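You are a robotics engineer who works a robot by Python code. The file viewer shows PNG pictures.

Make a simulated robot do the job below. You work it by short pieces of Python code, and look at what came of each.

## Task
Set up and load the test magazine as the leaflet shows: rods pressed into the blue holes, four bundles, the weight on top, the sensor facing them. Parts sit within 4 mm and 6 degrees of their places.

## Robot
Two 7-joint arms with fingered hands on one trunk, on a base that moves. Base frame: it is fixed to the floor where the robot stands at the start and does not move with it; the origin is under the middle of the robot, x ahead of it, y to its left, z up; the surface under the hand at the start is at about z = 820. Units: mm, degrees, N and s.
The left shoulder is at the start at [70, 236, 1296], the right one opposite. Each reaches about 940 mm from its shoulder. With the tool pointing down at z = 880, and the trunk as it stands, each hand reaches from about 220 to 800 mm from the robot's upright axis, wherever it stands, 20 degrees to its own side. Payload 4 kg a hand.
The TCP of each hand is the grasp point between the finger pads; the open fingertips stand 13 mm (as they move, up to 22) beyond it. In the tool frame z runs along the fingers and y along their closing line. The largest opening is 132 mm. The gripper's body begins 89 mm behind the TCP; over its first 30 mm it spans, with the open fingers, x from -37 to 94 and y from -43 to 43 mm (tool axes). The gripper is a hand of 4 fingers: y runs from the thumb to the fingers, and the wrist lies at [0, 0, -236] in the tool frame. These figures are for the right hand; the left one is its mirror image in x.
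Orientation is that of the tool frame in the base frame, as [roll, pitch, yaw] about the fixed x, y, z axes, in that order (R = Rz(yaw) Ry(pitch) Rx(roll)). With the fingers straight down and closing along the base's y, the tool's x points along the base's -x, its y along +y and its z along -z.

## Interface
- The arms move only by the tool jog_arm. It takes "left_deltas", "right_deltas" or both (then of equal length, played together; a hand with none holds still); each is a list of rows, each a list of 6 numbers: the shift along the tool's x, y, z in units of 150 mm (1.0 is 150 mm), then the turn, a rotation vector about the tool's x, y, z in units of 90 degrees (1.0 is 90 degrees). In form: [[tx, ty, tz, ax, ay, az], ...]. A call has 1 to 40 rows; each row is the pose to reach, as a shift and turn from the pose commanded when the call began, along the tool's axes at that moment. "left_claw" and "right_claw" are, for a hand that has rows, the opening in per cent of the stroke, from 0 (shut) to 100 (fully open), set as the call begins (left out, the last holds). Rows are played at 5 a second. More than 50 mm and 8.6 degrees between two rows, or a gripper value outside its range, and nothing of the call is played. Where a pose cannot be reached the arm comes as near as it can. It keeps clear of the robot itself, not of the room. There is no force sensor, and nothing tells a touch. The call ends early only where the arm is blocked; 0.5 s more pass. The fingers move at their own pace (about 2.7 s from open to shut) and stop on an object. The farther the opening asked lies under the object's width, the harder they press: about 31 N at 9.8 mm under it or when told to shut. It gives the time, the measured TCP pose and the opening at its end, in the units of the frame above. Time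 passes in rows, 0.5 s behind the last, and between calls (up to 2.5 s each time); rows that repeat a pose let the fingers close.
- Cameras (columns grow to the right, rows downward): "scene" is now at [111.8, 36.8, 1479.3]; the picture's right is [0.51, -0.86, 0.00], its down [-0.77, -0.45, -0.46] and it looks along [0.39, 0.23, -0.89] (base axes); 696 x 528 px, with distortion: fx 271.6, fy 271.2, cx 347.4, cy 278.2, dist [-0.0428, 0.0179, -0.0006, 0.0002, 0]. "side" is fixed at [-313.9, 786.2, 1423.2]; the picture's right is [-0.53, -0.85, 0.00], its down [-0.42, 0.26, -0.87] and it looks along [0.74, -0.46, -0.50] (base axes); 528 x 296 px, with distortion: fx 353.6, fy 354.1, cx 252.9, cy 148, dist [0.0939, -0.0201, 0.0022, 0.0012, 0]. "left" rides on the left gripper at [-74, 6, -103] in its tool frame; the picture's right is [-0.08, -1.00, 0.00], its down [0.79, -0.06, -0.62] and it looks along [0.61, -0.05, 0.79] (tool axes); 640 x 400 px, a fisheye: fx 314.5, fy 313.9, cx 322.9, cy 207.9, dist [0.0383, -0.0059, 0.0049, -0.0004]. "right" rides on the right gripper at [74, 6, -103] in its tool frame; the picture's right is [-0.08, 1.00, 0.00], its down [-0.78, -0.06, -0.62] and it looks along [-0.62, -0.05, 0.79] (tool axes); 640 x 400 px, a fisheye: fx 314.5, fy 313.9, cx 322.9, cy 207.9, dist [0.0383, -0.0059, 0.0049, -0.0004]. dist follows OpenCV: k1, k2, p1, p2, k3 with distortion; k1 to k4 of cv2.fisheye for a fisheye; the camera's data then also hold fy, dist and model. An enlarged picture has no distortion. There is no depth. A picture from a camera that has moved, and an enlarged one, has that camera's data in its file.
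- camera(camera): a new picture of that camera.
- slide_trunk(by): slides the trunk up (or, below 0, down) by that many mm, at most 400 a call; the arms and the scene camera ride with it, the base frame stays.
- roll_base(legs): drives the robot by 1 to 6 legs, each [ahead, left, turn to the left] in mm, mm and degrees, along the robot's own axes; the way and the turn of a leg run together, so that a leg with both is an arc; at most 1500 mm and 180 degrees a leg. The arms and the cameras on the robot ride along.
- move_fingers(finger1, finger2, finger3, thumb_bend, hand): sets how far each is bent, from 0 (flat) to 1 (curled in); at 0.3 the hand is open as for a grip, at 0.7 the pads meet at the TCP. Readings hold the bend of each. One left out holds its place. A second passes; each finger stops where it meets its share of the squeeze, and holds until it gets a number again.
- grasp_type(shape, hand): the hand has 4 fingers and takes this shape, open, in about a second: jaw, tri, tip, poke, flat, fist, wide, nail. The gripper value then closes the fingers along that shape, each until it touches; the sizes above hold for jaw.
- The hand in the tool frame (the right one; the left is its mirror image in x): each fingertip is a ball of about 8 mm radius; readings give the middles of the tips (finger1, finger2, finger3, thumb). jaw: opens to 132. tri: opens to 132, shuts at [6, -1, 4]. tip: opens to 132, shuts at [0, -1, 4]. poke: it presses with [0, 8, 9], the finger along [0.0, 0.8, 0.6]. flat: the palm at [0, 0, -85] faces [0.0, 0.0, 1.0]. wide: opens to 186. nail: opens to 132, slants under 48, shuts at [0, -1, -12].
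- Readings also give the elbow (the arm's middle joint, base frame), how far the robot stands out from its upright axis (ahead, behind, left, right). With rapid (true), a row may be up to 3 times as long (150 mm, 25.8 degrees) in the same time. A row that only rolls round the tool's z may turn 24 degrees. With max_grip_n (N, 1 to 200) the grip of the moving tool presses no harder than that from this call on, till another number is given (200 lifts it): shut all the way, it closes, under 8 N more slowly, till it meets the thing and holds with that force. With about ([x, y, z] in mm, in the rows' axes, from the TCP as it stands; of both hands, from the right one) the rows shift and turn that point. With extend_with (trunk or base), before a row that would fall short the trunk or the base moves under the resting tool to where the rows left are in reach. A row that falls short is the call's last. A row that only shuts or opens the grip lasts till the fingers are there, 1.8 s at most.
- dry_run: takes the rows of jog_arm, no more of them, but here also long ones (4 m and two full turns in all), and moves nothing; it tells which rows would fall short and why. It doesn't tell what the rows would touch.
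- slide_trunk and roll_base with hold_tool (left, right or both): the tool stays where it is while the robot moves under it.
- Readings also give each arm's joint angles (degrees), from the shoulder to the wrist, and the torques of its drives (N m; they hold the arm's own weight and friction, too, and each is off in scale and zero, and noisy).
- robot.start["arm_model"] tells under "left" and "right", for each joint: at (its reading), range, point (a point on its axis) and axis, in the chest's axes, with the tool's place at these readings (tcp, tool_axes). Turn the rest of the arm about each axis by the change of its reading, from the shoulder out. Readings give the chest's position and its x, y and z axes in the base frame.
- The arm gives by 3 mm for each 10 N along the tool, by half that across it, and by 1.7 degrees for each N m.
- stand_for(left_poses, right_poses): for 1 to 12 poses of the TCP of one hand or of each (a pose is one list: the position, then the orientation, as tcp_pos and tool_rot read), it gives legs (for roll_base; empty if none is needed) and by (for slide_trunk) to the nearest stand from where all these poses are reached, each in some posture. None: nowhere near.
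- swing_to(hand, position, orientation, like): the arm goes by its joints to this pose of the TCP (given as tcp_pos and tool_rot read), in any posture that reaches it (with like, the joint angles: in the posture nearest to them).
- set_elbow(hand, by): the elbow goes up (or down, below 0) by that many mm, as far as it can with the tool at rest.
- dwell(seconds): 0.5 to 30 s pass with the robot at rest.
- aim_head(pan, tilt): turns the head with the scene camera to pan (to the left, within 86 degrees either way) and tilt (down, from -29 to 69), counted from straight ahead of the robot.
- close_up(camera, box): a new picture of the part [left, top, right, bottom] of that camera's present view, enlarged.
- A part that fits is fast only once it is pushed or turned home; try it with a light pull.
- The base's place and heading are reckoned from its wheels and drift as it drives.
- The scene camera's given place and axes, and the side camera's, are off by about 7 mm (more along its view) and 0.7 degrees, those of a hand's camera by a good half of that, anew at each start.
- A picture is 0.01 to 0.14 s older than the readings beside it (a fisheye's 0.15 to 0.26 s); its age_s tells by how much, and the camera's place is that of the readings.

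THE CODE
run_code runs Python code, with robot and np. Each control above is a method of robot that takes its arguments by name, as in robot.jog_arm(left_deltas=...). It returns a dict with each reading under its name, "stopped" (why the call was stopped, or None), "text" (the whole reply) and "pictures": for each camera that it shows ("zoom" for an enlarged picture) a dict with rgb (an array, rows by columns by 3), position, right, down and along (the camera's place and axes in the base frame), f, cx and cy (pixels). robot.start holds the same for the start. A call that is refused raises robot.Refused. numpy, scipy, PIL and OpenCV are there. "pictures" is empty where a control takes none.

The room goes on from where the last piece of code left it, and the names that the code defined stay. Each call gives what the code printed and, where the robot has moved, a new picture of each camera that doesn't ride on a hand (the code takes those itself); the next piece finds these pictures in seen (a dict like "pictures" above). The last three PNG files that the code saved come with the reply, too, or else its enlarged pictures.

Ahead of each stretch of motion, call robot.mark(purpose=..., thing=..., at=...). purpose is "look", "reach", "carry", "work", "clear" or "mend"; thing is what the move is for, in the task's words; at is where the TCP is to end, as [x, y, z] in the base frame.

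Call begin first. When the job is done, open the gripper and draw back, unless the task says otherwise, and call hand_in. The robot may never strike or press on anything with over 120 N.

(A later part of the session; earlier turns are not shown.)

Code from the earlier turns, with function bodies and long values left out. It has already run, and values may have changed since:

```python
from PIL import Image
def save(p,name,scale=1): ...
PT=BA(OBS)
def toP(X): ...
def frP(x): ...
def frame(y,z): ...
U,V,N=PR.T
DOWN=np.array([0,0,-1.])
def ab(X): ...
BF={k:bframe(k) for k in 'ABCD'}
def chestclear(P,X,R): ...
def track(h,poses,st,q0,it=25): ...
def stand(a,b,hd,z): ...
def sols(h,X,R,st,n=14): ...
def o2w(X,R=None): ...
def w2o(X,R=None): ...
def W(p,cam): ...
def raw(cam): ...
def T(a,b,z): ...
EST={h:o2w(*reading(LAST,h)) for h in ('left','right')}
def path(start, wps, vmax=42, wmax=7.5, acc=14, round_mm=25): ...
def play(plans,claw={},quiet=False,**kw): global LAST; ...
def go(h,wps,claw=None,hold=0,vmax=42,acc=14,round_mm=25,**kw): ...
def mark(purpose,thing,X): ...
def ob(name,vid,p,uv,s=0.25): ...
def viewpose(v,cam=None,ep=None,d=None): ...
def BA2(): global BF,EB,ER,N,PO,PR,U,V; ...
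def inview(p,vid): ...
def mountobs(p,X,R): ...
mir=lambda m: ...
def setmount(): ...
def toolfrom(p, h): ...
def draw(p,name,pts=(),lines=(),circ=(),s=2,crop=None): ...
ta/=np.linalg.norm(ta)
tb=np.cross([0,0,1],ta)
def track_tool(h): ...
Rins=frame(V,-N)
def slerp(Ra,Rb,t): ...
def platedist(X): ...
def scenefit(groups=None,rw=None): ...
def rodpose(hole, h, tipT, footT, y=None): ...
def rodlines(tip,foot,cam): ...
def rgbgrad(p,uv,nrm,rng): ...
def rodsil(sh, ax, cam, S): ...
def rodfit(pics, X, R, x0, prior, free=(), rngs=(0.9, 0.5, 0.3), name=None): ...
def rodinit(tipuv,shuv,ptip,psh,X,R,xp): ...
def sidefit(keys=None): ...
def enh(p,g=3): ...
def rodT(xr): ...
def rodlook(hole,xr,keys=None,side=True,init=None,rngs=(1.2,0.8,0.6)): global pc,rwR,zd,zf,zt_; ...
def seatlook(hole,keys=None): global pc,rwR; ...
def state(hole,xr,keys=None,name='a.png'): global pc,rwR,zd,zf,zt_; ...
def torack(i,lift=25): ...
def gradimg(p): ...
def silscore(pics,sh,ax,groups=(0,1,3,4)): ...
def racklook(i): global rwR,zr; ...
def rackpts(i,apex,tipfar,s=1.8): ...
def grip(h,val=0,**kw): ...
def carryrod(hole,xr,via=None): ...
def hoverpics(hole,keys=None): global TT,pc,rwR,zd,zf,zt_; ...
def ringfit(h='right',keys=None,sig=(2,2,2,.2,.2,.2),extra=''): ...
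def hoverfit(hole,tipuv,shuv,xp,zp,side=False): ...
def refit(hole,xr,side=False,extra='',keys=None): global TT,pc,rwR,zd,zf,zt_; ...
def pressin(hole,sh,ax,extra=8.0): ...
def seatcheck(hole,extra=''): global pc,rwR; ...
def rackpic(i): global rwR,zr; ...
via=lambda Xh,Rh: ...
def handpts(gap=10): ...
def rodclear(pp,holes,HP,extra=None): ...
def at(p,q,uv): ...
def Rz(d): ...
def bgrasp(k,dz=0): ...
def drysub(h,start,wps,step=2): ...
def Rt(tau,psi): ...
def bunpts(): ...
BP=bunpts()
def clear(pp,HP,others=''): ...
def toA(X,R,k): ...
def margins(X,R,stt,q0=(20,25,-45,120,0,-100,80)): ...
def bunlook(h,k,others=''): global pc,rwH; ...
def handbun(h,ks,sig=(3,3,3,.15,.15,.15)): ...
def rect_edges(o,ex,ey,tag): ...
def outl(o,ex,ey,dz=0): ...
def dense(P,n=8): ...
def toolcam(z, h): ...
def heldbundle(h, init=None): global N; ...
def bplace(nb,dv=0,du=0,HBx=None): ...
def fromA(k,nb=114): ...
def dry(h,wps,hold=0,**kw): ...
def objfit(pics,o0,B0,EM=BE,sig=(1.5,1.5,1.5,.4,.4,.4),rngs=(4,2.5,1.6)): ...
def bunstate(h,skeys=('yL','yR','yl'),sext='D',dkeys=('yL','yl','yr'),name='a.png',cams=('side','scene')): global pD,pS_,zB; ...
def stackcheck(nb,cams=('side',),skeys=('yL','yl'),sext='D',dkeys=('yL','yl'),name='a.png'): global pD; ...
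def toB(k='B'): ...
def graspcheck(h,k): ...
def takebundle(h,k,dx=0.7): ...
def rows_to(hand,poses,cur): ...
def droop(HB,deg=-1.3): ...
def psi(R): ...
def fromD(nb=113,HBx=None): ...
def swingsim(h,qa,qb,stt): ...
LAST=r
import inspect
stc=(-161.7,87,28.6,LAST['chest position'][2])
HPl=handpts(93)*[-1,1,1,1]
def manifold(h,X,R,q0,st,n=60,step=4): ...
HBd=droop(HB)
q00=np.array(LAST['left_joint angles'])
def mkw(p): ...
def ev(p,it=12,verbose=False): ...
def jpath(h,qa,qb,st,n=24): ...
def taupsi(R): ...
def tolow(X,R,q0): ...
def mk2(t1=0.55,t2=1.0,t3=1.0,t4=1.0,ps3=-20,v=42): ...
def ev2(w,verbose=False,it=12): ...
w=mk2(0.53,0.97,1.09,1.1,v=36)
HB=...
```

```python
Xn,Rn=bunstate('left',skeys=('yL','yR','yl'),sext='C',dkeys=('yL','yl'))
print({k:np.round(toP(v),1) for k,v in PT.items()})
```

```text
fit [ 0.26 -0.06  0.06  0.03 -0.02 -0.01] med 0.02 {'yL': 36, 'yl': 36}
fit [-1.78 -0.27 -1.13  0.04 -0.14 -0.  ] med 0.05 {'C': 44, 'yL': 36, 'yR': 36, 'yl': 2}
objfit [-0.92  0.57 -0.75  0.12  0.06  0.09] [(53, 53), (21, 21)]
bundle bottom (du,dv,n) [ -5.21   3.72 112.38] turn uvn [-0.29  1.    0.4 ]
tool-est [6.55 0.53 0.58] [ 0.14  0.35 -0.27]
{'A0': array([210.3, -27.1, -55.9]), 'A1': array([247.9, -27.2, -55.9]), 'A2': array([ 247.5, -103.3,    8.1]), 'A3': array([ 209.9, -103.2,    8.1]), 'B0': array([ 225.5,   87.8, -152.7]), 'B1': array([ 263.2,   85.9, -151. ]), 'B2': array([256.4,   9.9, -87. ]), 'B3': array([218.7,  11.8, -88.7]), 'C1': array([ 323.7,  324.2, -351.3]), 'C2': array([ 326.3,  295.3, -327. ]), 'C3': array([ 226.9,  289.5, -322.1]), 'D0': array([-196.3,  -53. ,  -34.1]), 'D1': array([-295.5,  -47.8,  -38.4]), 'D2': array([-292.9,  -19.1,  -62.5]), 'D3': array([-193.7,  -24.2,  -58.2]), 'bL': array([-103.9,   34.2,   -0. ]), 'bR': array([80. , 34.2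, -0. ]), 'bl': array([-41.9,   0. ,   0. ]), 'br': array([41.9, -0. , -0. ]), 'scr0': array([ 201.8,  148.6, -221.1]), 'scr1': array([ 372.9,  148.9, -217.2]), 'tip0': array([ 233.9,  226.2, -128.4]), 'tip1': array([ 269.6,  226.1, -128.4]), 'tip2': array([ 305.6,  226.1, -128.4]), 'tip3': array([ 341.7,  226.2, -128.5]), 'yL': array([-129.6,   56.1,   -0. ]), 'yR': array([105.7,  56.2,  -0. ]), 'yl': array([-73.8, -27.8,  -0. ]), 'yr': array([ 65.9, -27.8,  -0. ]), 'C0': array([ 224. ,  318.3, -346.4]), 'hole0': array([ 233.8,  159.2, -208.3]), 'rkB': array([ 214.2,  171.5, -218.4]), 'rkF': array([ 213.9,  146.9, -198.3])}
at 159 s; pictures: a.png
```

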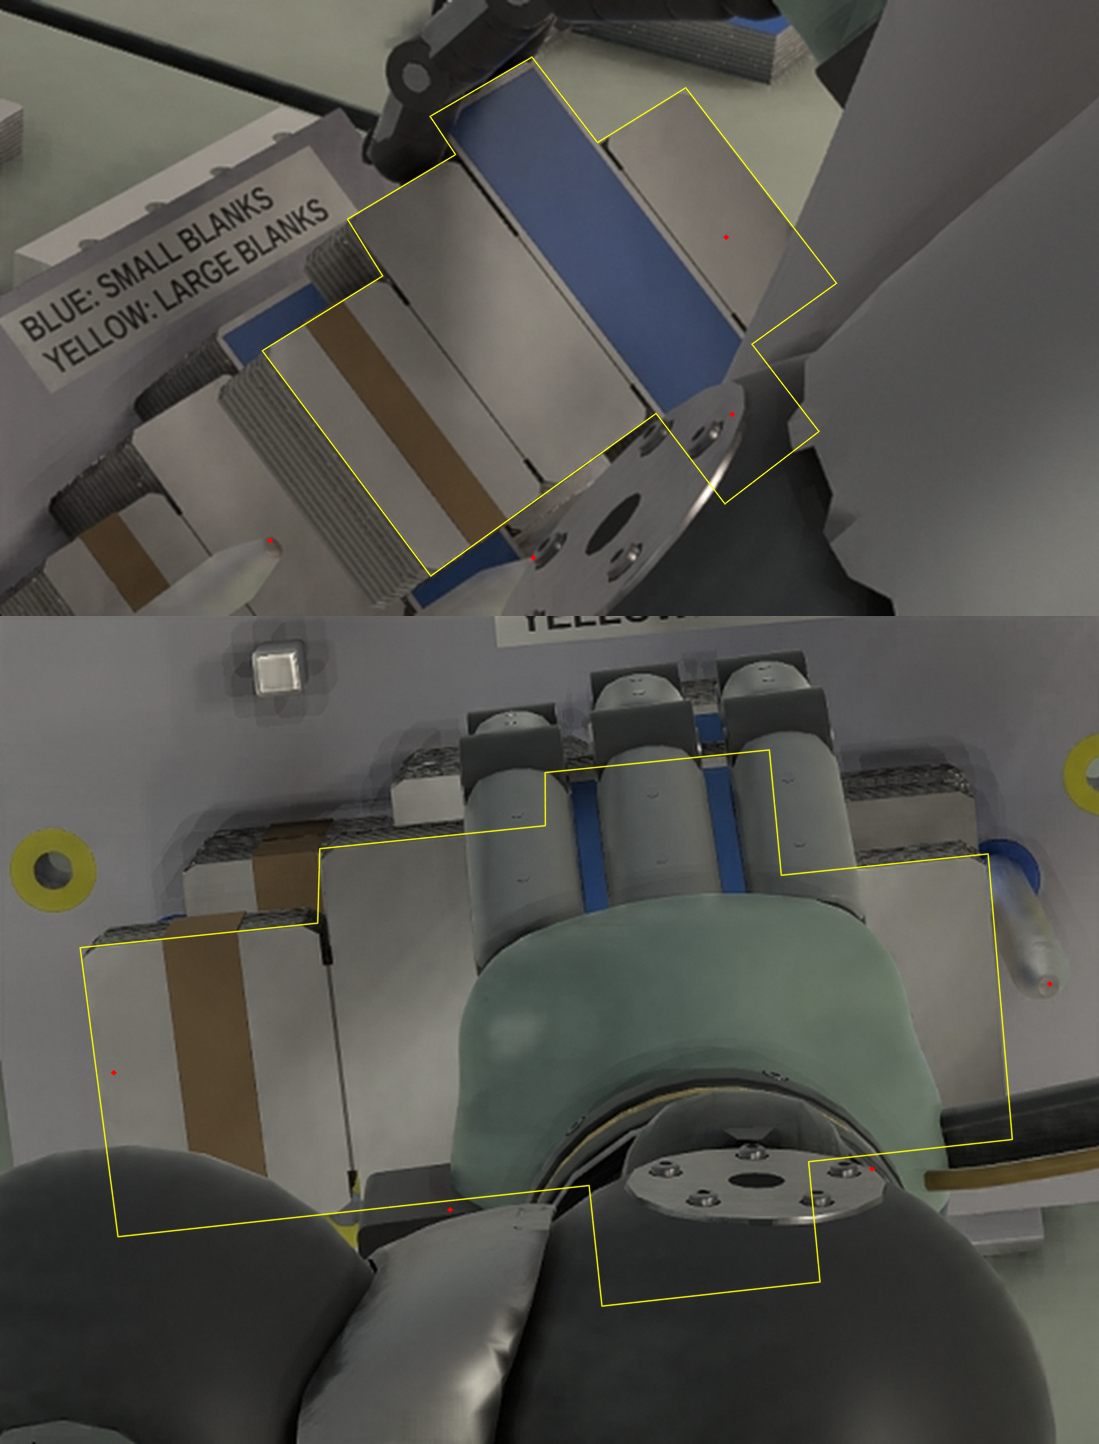

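```python
EST['left']=(Xn,Rn)
r=go('left',[bplace(110.5,1.6,0.2)+(5,),bplace(107.5,1.2,0.2)+(5,)],hold=1)
Xn,Rn=bunstate('left',skeys=('yL','yR'),sext='C',dkeys=('yL','yl'))
```

```text
left rows 3 stopped None meas-est(tool) [-0.28 -1.29  2.39] [-0.16 -0.18 -0.13] gap 94.0 q [ 36.  16. -83. 115. -25. -92. 100.] chest z 1446.5
fit [ 0.3  -0.11 -0.    0.02 -0.02 -0.01] med 0.02 {'yL': 36, 'yl': 36}
fit [-1.57 -0.65 -0.74  0.06 -0.12  0.01] med 0.05 {'C': 44, 'yL': 36, 'yR': 36}
objfit [-0.17 -0.29  0.46  0.22  0.12 -0.02] [(42, 43), (22, 22)]
bundle bottom (du,dv,n) [  1.48  -0.03 106.57] turn uvn [ 0.09  0.03 -0.07]
tool-est [-1.27 -1.25  0.91] [-0.09  0.02  0.07]
at 159 s; pictures: scene, side, a.png
```

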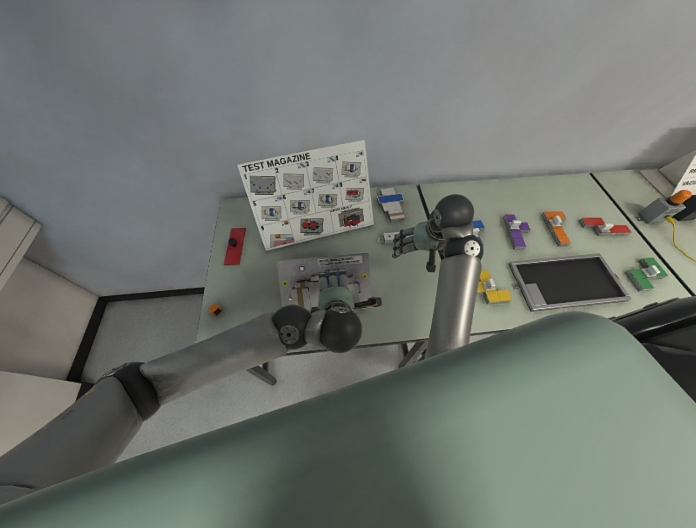

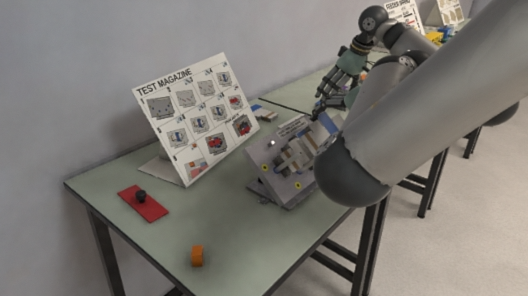

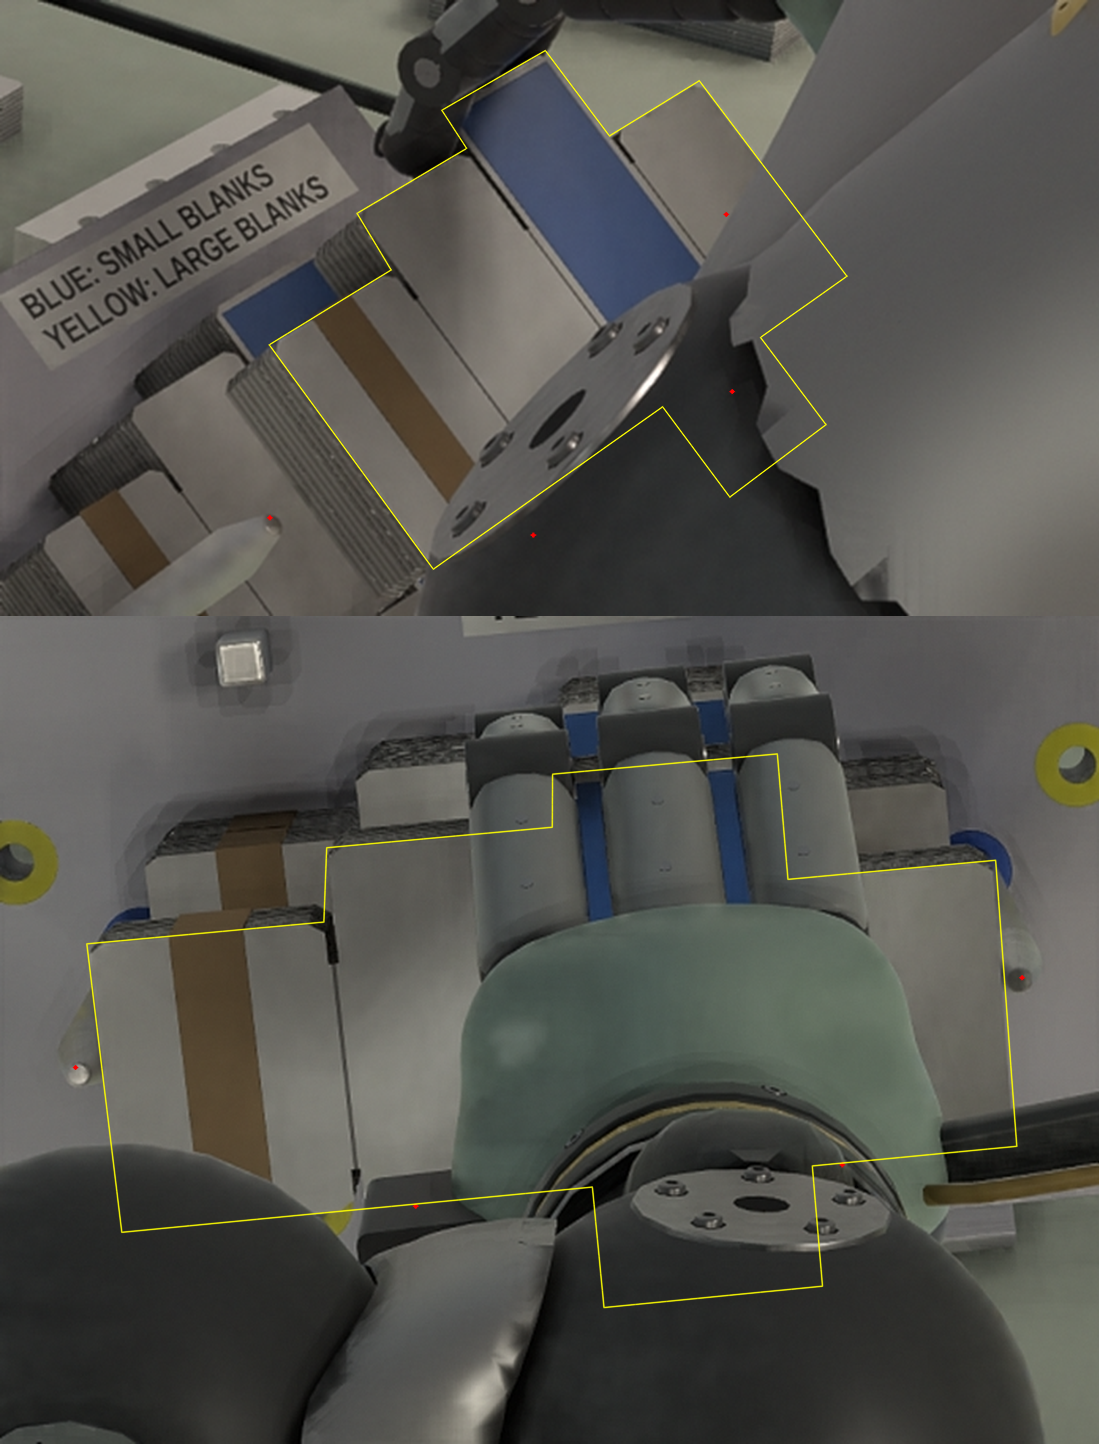

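```python
EST['left']=(Xn*0.85+EST['left'][0]*0.15,slerp(EST['left'][1],Rn,0.5))
w=[bplace(103,1.1,0.1)+(5,),bplace(80,1,0.1)+(8,),bplace(40,0.2,0.1)+(15,)]
if dry('left',w):
    r=go('left',w,hold=1)
    HB=heldbundle('left',HB)
    Xn,Rn=bunstate('left',skeys=('yL','yR'),sext='C',dkeys=('yL','yl'))
```

```text
7 every row is in reach
left rows 8 stopped None meas-est(tool) [-2.02  2.4  -1.45] [-0.06 -0.09  0.07] gap 94.0 q [ 43.  14. -89. 103. -22. -82. 104.] chest z 1445.8
fit [-0.55  0.66  0.59  0.12  0.28 -0.25] med 0.01 {'T': 38}
held [-1.92 -0.77 -0.93] turn [-0.24 -1.27  1.22]
fit [ 0.38 -0.21 -0.05  0.03 -0.02 -0.01] med 0.02 {'yL': 36, 'yl': 36}
fit [-1.56 -0.57 -0.66  0.05 -0.11  0.01] med 0.07 {'C': 44, 'yL': 36, 'yR': 36}
objfit [-0.24  0.58 -0.43 -0.01  0.28  0.32] [(11, 14), (15, 15)]
bundle bottom (du,dv,n) [ 2.43  1.84 40.83] turn uvn [-0.06 -0.22 -0.07]
tool-est [-2.4   1.69 -0.66] [ 0.19  0.07 -0.18]
at 161 s; pictures: scene, side, a.png
```

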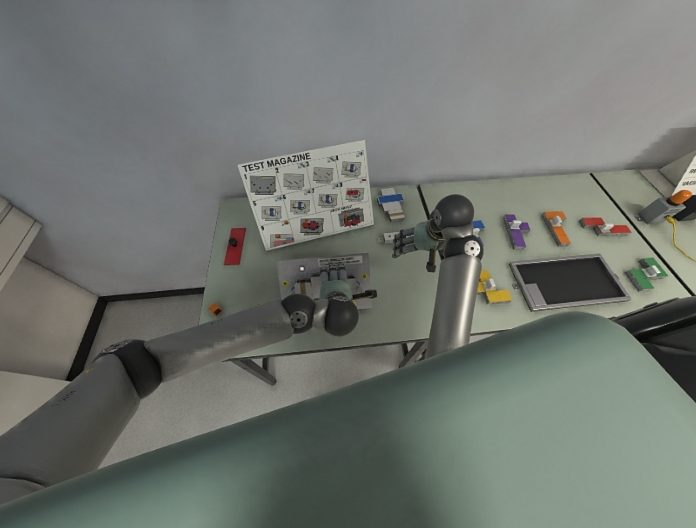

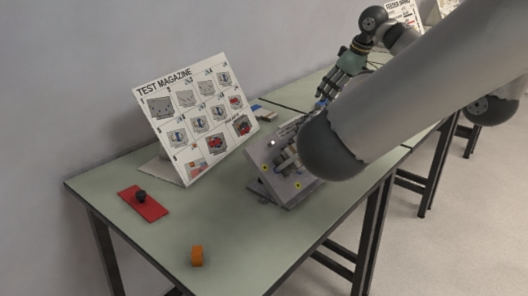

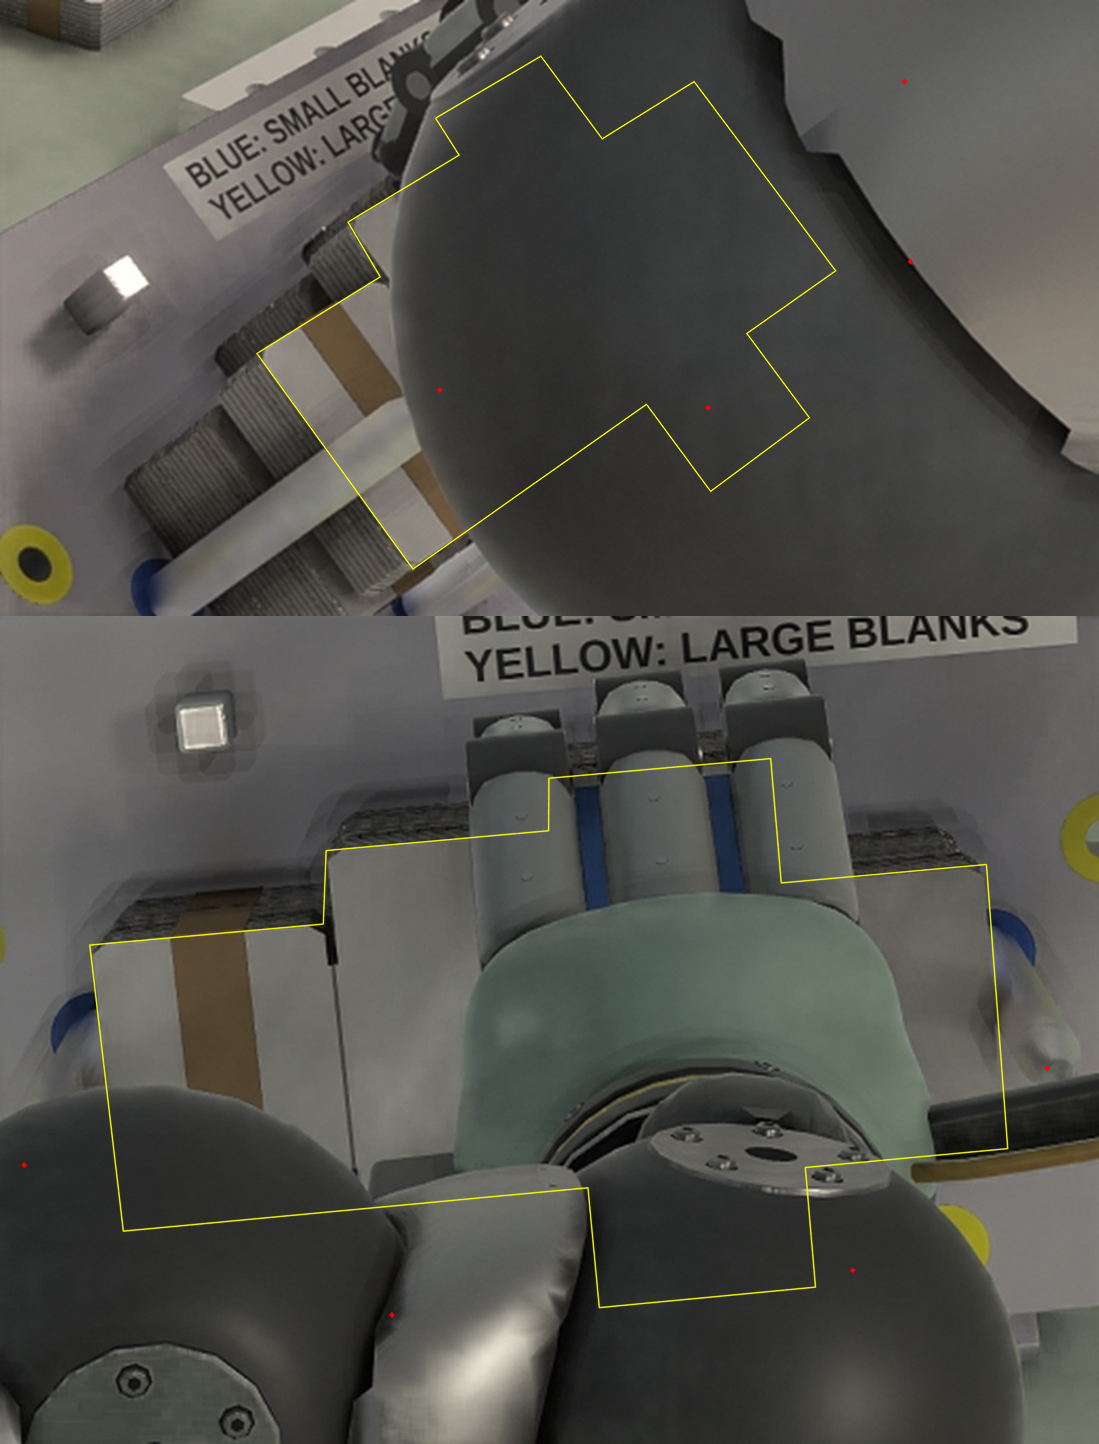

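```python
EST['left']=(Xn,Rn)
r=go('left',[bplace(38.5,0.3,0.1)+(4,),bplace(35.9,0,0.1)+(4,)],hold=1)
HB=heldbundle('left',HB)
Xn,Rn=bunstate('left',skeys=('yL','yR'),sext='C',dkeys=('yL','yl'))
save(raw('left'),'b.png',1.6)
```

```text
left rows 3 stopped None meas-est(tool) [-1.56  0.08  0.45] [-0.28 -0.53  0.19] gap 94.0 q [ 43.  14. -90. 102. -22. -81. 104.] chest z 1445.7
fit [ 1.02 -2.14 -1.47 -0.55 -0.64  0.54] med 0.03 {'T': 39}
held [-1.79 -0.37 -0.36] turn [ 0.32 -0.64  0.67]
fit [ 0.39 -0.23 -0.05  0.03 -0.02 -0.01] med 0.03 {'yL': 36, 'yl': 36}
fit [-1.58 -0.61 -0.59  0.05 -0.11  0.01] med 0.06 {'C': 44, 'yL': 36, 'yR': 36}
objfit [-0.06  0.47  0.05  0.31  0.03 -0.06] [(14, 14), (16, 16)]
bundle bottom (du,dv,n) [ 0.87  0.37 35.72] turn uvn [-0.25  0.35  0.09]
tool-est [-0.92 -0.03 -0.4 ] [-0.31 -0.29  0.45]
at 162 s; pictures: scene, side, a.png, b.png
```

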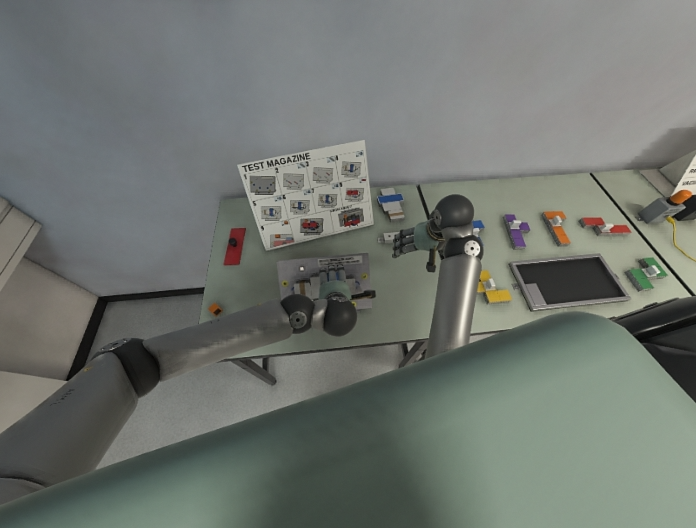

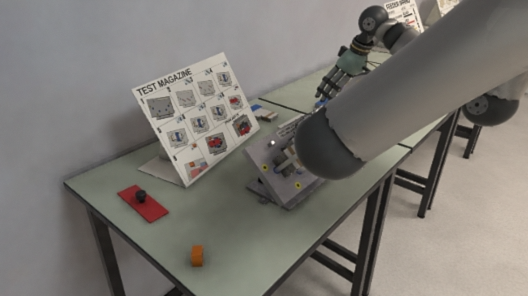

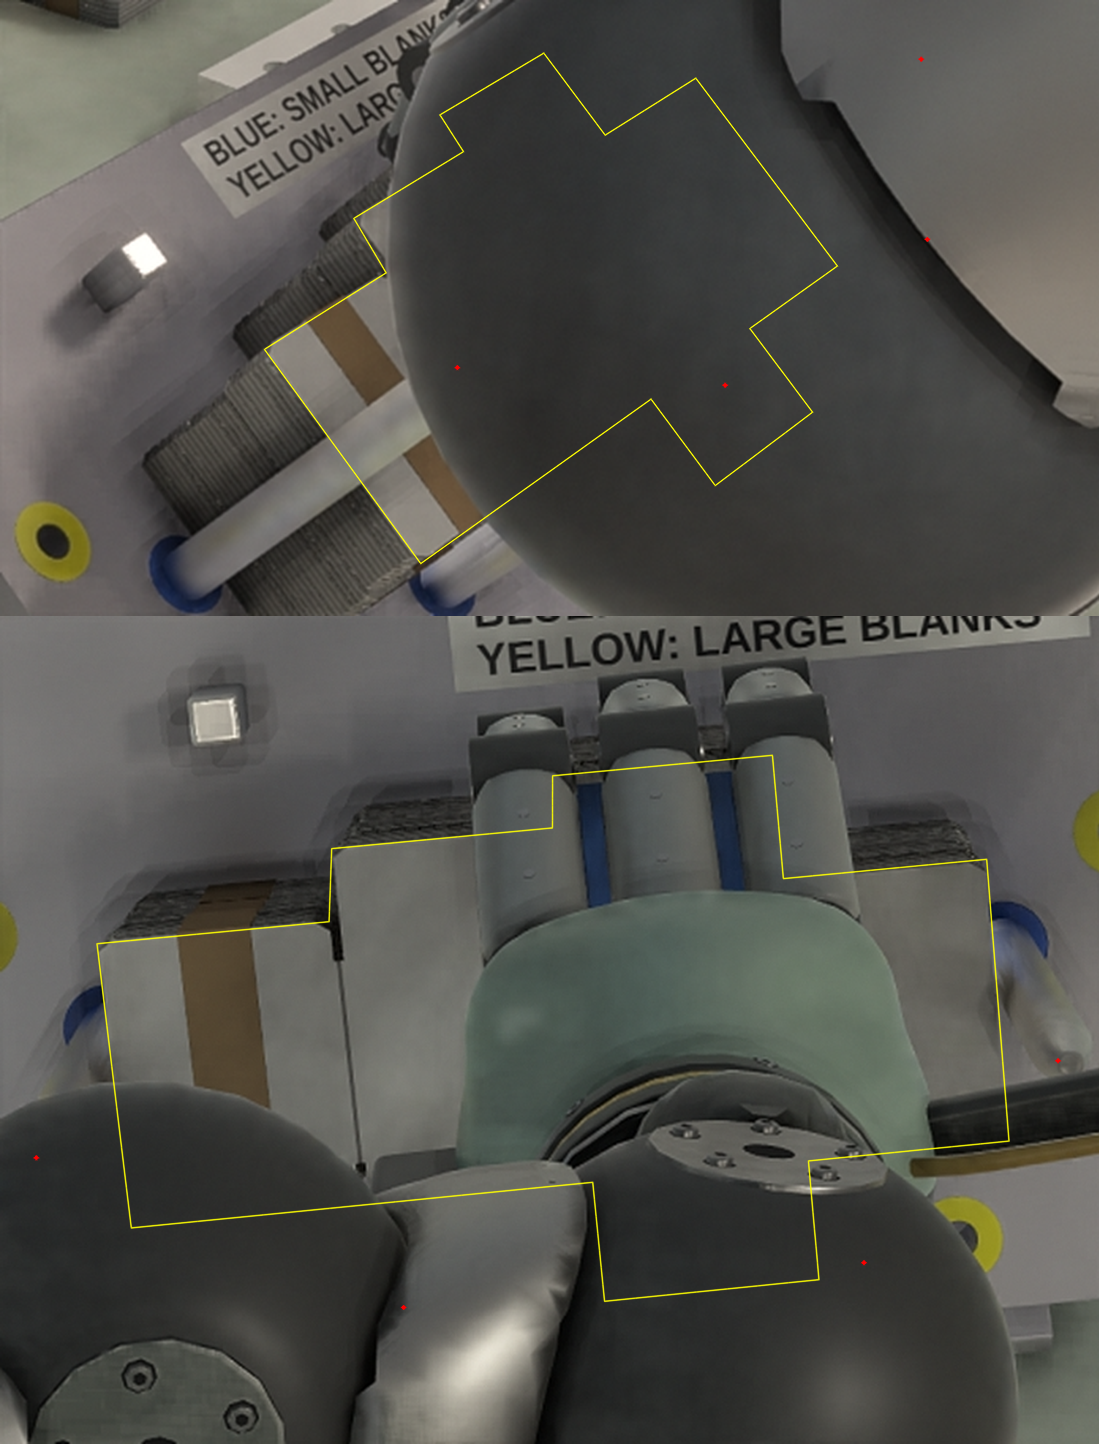

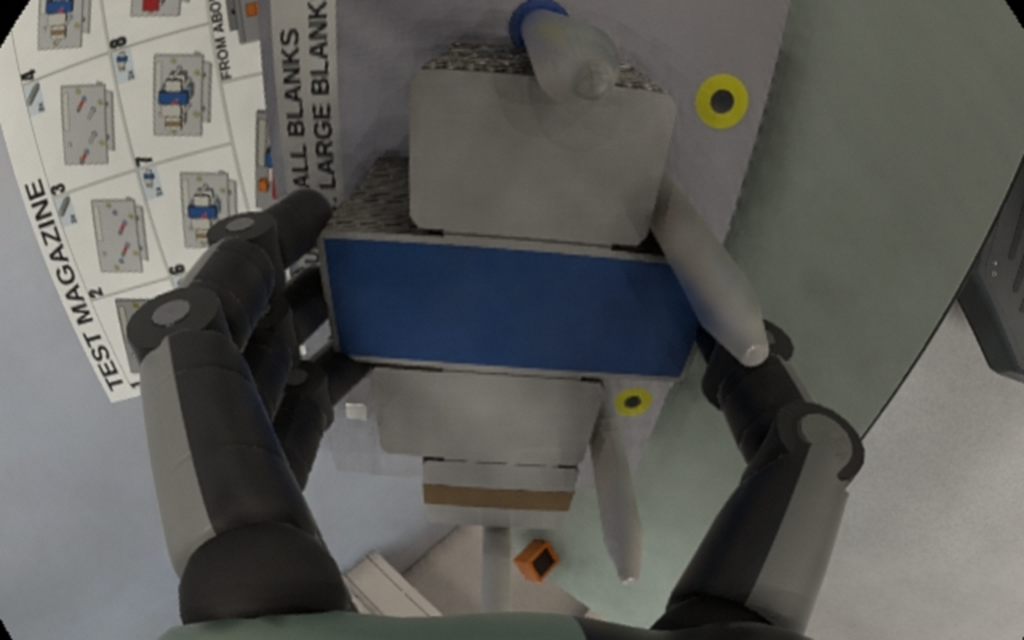

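```python
EST['left']=(Xn,slerp(EST['left'][1],Rn,0.6))
LF=np.array([(474,524,825),(666,151,828),(800,222,1084),(607,595,1081)],float)
print('leaflet ab',[np.round(ab(x)) for x in LF])
WK=np.array([475.4,647,852.5]); wx=np.array([556.2,666.2,0])-[394.05,627.55,0]; wx/=np.linalg.norm(wx); wy=np.cross([0,0,1],wx)
print('weight',ab(WK),np.degrees(np.arctan2(wx@tb,wx@ta)))
RW=frame(-wy,DOWN)
print('C',ab(BF['C'][0]),np.degrees(np.arctan2(BF['C'][1]@tb,BF['C'][1]@ta)))
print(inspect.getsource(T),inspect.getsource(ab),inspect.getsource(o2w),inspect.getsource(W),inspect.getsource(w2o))
for st in [stand(105,110,12,1445),stand(105,130,12,1445),stand(60,120,12,1380),stand(60,110,12,1330)]:
    print(np.round(st))
    for h,(X,R) in [('left',(WK+[0,0,-2],RW)),('left',(WK+[0,0,120],RW)),('right',bgrasp('C')),('right',bgrasp('C',100))]:
        print('  ',h,[(np.round(o[0]).astype(int).tolist(),round(o[1]),round(o[2])) for o in sols(h,X,R,st,8)][:3])
```

```text
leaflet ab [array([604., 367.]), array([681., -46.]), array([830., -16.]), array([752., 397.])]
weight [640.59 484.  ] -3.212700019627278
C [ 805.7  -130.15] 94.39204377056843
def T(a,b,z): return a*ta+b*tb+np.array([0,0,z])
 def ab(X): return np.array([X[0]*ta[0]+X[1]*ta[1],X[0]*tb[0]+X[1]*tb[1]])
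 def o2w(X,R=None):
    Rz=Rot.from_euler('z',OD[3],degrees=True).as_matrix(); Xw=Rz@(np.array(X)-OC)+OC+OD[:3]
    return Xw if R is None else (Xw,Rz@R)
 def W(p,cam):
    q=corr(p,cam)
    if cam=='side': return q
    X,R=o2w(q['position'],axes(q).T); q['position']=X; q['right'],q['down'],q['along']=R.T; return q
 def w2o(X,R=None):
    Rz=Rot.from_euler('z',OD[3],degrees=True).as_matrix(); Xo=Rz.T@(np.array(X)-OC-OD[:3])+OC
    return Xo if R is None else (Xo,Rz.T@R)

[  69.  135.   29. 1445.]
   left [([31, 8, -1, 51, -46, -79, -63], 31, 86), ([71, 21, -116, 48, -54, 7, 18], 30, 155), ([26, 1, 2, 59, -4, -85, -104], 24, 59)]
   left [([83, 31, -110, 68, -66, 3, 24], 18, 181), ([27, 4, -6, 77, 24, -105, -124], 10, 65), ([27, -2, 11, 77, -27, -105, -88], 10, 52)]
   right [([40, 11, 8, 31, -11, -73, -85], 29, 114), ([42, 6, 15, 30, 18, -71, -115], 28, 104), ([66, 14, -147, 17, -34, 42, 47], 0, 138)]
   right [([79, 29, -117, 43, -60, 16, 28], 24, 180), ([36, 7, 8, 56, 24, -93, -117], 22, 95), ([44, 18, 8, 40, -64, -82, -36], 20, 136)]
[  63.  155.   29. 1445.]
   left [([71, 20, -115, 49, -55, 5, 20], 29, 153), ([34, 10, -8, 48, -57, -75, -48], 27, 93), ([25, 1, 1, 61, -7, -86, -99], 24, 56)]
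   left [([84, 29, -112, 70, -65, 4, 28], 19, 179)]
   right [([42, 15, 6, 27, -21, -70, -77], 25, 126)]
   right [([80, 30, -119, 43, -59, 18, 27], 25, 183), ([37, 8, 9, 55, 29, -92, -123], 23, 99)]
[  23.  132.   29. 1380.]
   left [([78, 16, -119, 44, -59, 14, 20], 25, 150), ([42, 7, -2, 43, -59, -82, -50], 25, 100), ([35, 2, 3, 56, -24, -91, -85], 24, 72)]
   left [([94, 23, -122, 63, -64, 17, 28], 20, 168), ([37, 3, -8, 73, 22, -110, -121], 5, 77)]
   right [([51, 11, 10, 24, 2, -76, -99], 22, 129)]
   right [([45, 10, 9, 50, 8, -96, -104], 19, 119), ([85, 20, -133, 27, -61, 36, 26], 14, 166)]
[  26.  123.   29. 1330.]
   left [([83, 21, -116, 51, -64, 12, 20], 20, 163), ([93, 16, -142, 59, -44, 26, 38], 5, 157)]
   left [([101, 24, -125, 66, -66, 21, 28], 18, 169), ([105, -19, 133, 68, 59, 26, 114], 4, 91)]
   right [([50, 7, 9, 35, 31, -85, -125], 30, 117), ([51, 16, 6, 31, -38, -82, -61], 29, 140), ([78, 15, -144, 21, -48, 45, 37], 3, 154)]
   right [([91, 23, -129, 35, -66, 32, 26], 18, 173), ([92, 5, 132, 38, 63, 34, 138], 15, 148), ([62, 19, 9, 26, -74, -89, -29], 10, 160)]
at 162 s; pictures: none, as the robot has not moved
```

```python
X0,R0=EST['left']; X1=X0-0.7*U
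LPARK=(T(402,503,1005),Rt(0.55,-92))
wout=[(X1+N*30,R0,16),(frP([10,35,128]),Rins),(frP([-50,42,143]),Rt(1.03,0)),(frP([-160,52,140]),Rt(1.05,-12)),(frP([-270,52,105]),Rt(0.85,-58)),LPARK]
pp=[(X1,R0)]*3+path((X1,R0),wout)
stc=(-161.7,87,28.6,LAST['chest position'][2])
tr=track('left',pp,stc,np.array(LAST['left_joint angles']),12); HPo=handpts(122)*[-1,1,1,1]
for (X,R),t,a in zip(pp,tr,clear(pp,HPo)): print(np.round(toP(X)),np.round(t[0]),round(t[1],1),round(t[2]),round(t[3]),round(t[4][3][2]),a)
print(robot.dry_run(left_deltas=rows_to('left',pp,EST['left']))['text'].split('\n')[0])
```

```text
[11. 35. 53.] [ 43.  13. -89. 101. -22. -80. 103.] 0.0 35 101 -251 (16, 39, 82)
[11. 35. 53.] [ 43.  13. -89. 101. -21. -80. 102.] 0.0 35 101 -251 (16, 39, 82)
[11. 35. 53.] [ 43.  13. -89. 101. -21. -80. 102.] 0.0 35 101 -252 (16, 39, 82)
[11. 35. 66.] [ 42.  14. -88. 103. -21. -82. 101.] 0.0 33 101 -256 (22, 52, 92)
[11. 35. 82.] [ 40.  15. -86. 106. -22. -85. 100.] 0.0 30 101 -260 (30, 68, 104)
[ 11.  35. 103.] [ 38.  16. -84. 110. -22. -87.  98.] 0.0 28 101 -267 (30, 89, 120)
[ -6.  37. 131.] [ 35.  19. -81. 117. -23. -90.  95.] 0.0 25 109 -271 (39, 117, 142)
[-46.  41. 141.] [ 34.  26. -78. 123. -23. -88.  93.] 0.0 21 110 -264 (30, 126, 152)
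[-87.  45. 142.] [ 33.  33. -74. 126. -25. -85.  89.] 0.0 18 118 -254 (51, 126, 155)
[-129.   49.  141.] [ 31.  39. -70. 129. -27. -80.  84.] 0.0 15 128 -241 (57, 125, 156)
[-166.   52.  138.] [ 27.  44. -63. 129. -32. -74.  79.] 0.0 15 140 -232 (74, 126, 157)
[-184.   52.  132.] [ 24.  44. -56. 128. -40. -70.  75.] 0.0 16 151 -234 (70, 119, 157)
[-201.   52.  127.] [ 25.  46. -54. 127. -46. -67.  72.] 0.0 17 164 -226 (68, 113, 156)
[-219.   52.  121.] [ 27.  48. -55. 126. -49. -63.  68.] 0.0 18 177 -213 (68, 107, 156)
[-236.   52.  116.] [ 30.  50. -56. 124. -51. -59.  63.] 0.0 20 191 -200 (71, 104, 156)
[-254.   52.  110.] [ 33.  52. -58. 123. -51. -56.  57.] 0.0 21 202 -187 (73, 102, 157)
[-271.   54.  104.] [ 36.  54. -59. 121. -52. -52.  51.] 0.0 23 206 -175 (79, 103, 158)
[-289.   64.   93.] [ 40.  54. -61. 116. -55. -47.  45.] 0.0 28 208 -162 (93, 105, 161)
[-307.   75.   82.] [ 45.  54. -63. 112. -58. -42.  39.] 0.0 26 209 -150 (109, 108, 164)
[-325.   86.   71.] [ 50.  53. -67. 106. -60. -37.  32.] 0.0 24 209 -137 (126, 114, 168)
[-342.   96.   61.] [ 56.  52. -71. 101. -61. -32.  26.] 0.0 23 209 -124 (144, 120, 166)
[-353.  103.   55.] [ 60.  51. -75.  97. -61. -29.  21.] 0.0 23 209 -113 (156, 126, 164)
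[-358.  106.   52.] [ 63.  50. -79.  96. -60. -27.  20.] 0.0 24 209 -104 (162, 129, 162)
every row is in reach
at 162 s; pictures: scene, side
```

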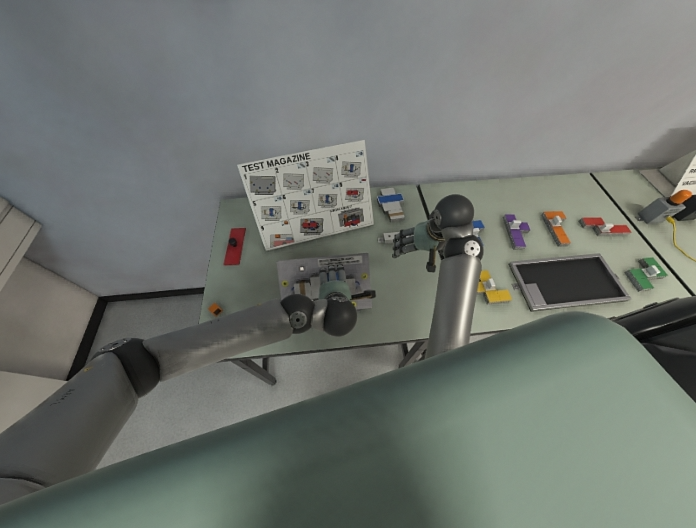

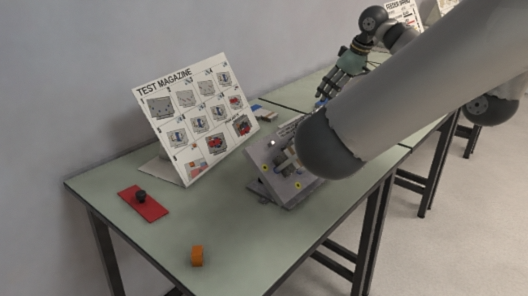

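```python
mark('clear','bundle',LPARK[0])
r=play({'left':[(X1,R0)]*4+path((X1,R0),wout)},{'left':92})
ONTABLE='C'
o,B=stackcheck(36,cams=('side','scene'),skeys=('yL','yl','yR','yr'),sext='C',dkeys=('yL','yl'))
save(raw('left'),'b.png',1.6)
```

```text
left rows 24 stopped None meas-est(tool) [ 0.43 -2.66  1.8 ] [-0.59  0.28 -0.3 ] gap 122.0 q [ 58.  52. -72.  98. -62. -29.  18.] chest z 1445.4
fit [ 0.12  0.2   0.16  0.   -0.01  0.01] med 0.02 {'yl': 28}
fit [-1.81 -0.25 -1.02  0.04 -0.14 -0.  ] med 0.04 {'C': 44, 'yL': 36, 'yR': 36, 'yl': 36, 'yr': 36}
objfit [-0.55 -1.32 -0.69 -0.93  0.07 -0.45] [(0, 0), (68, 68)]
bundle bottom (du,dv,n) [ 1.11 -1.13 36.05] turn uvn [-0.34 -0.95  0.21]
at 169 s; pictures: scene, side, a.png, b.png
```

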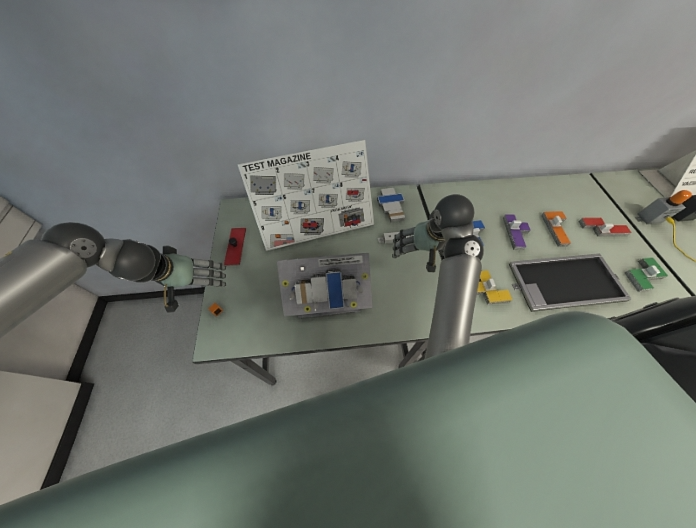

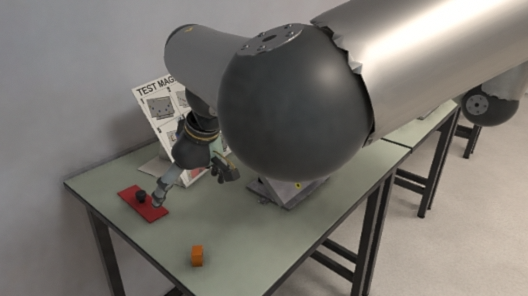

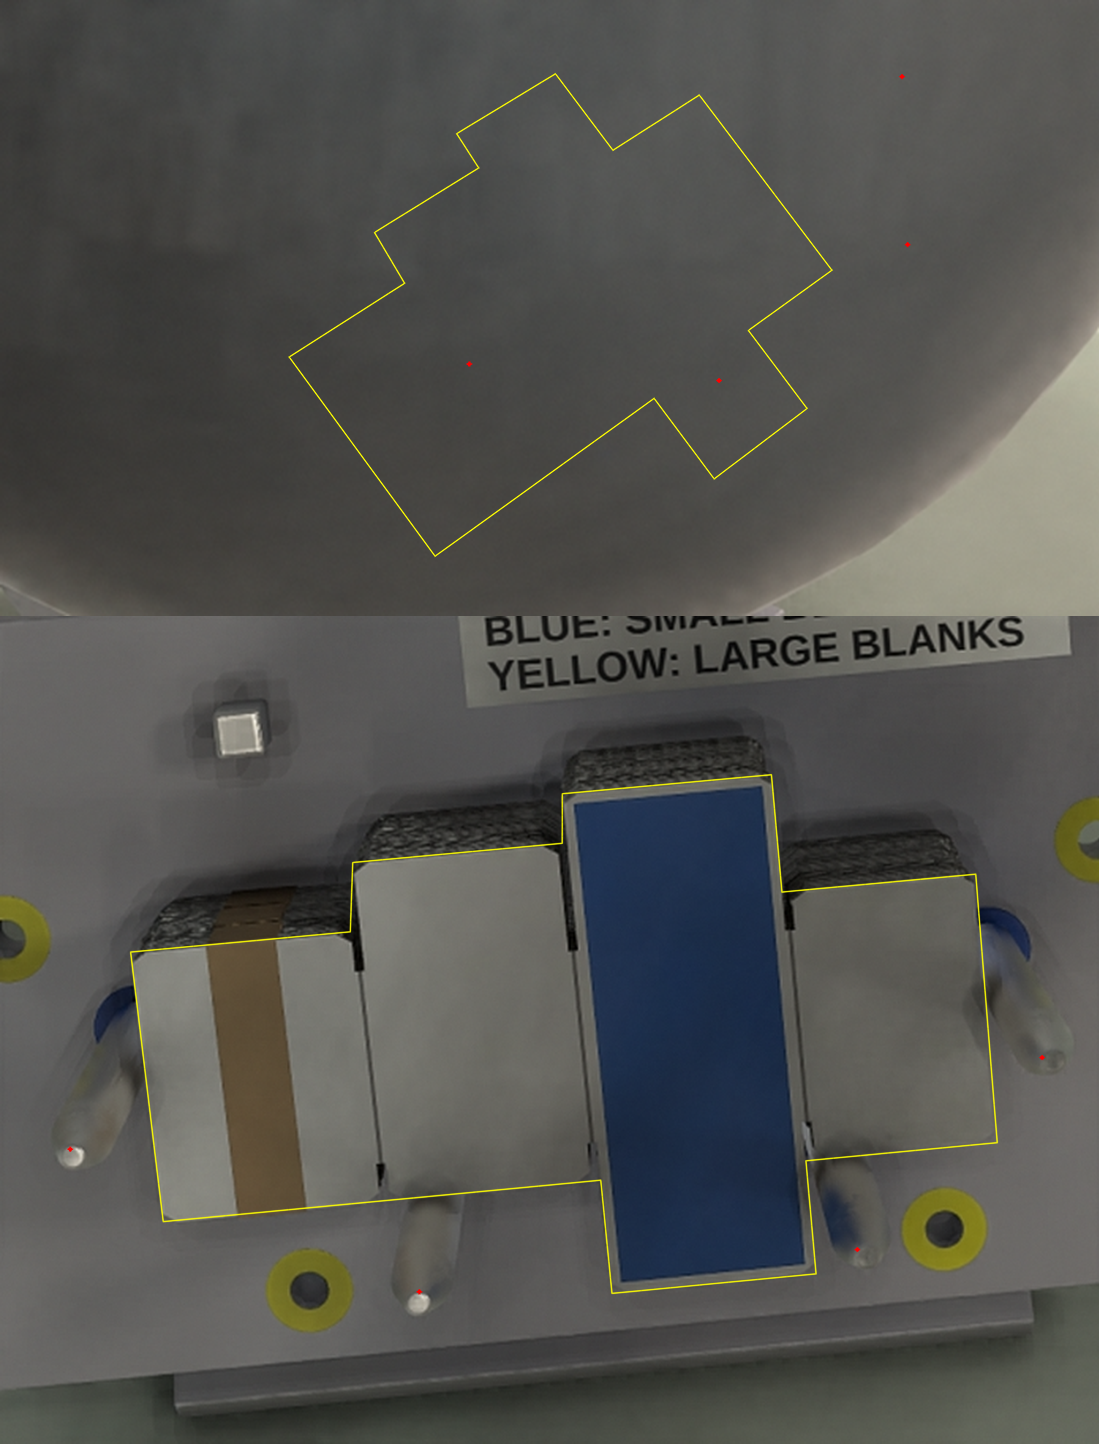

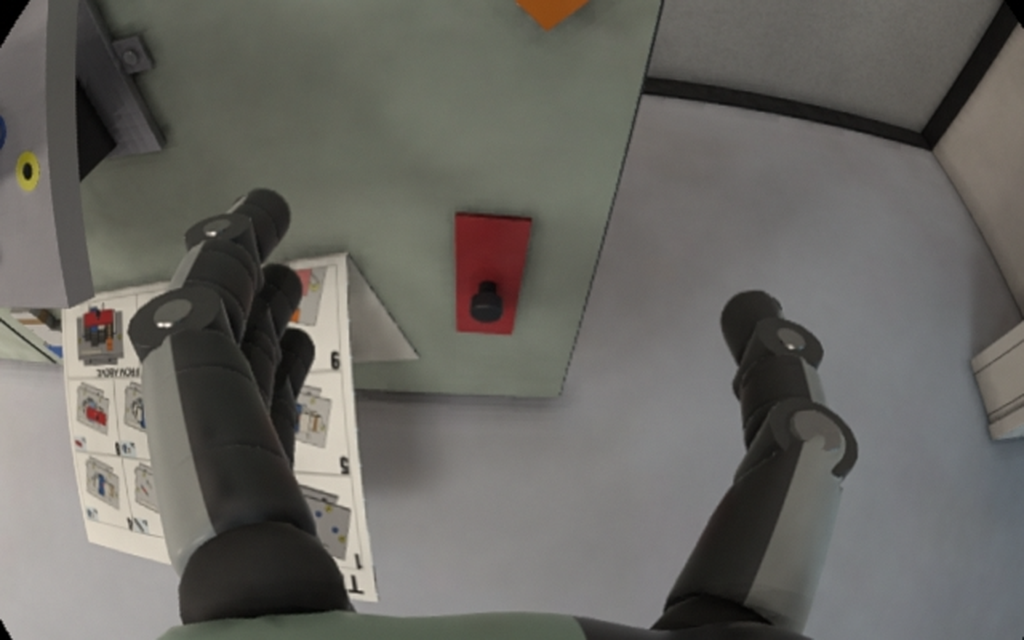

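```python
print(LAST['stands out'],robot.start['stands out'],LAST['chest position'],LAST['robot x, y, heading'])
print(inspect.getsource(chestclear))
S=robot.start['pictures']; print(S.keys())
ims=[np.array(Image.fromarray(S[k]['rgb'].astype('uint8')).resize((800,int(800*S[k]['rgb'].shape[0]/S[k]['rgb'].shape[1])))) for k in S]
Image.fromarray(np.vstack(ims[:2])).save('a.png')
if len(ims)>2: Image.fromarray(np.vstack(ims[2:])).save('b.png')
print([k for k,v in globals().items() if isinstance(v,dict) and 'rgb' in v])
```

```text
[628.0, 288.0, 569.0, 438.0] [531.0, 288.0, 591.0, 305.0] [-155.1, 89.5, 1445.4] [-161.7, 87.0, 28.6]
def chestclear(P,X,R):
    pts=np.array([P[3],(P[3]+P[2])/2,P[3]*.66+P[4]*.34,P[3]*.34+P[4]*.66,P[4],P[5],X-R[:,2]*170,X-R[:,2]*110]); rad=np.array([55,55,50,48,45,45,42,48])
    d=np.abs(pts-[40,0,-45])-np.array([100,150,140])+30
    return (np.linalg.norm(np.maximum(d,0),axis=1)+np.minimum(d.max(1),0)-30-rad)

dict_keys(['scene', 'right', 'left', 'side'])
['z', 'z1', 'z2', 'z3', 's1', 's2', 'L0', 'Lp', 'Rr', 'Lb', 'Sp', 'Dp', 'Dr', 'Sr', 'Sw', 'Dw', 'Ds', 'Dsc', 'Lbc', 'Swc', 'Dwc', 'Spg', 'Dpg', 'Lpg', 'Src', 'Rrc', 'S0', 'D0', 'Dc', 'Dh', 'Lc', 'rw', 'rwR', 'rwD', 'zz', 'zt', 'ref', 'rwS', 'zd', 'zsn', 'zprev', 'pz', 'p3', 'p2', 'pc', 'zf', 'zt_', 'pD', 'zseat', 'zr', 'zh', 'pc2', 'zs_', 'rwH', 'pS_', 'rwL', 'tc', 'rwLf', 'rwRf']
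at 169 s; pictures: a.png, b.png
```

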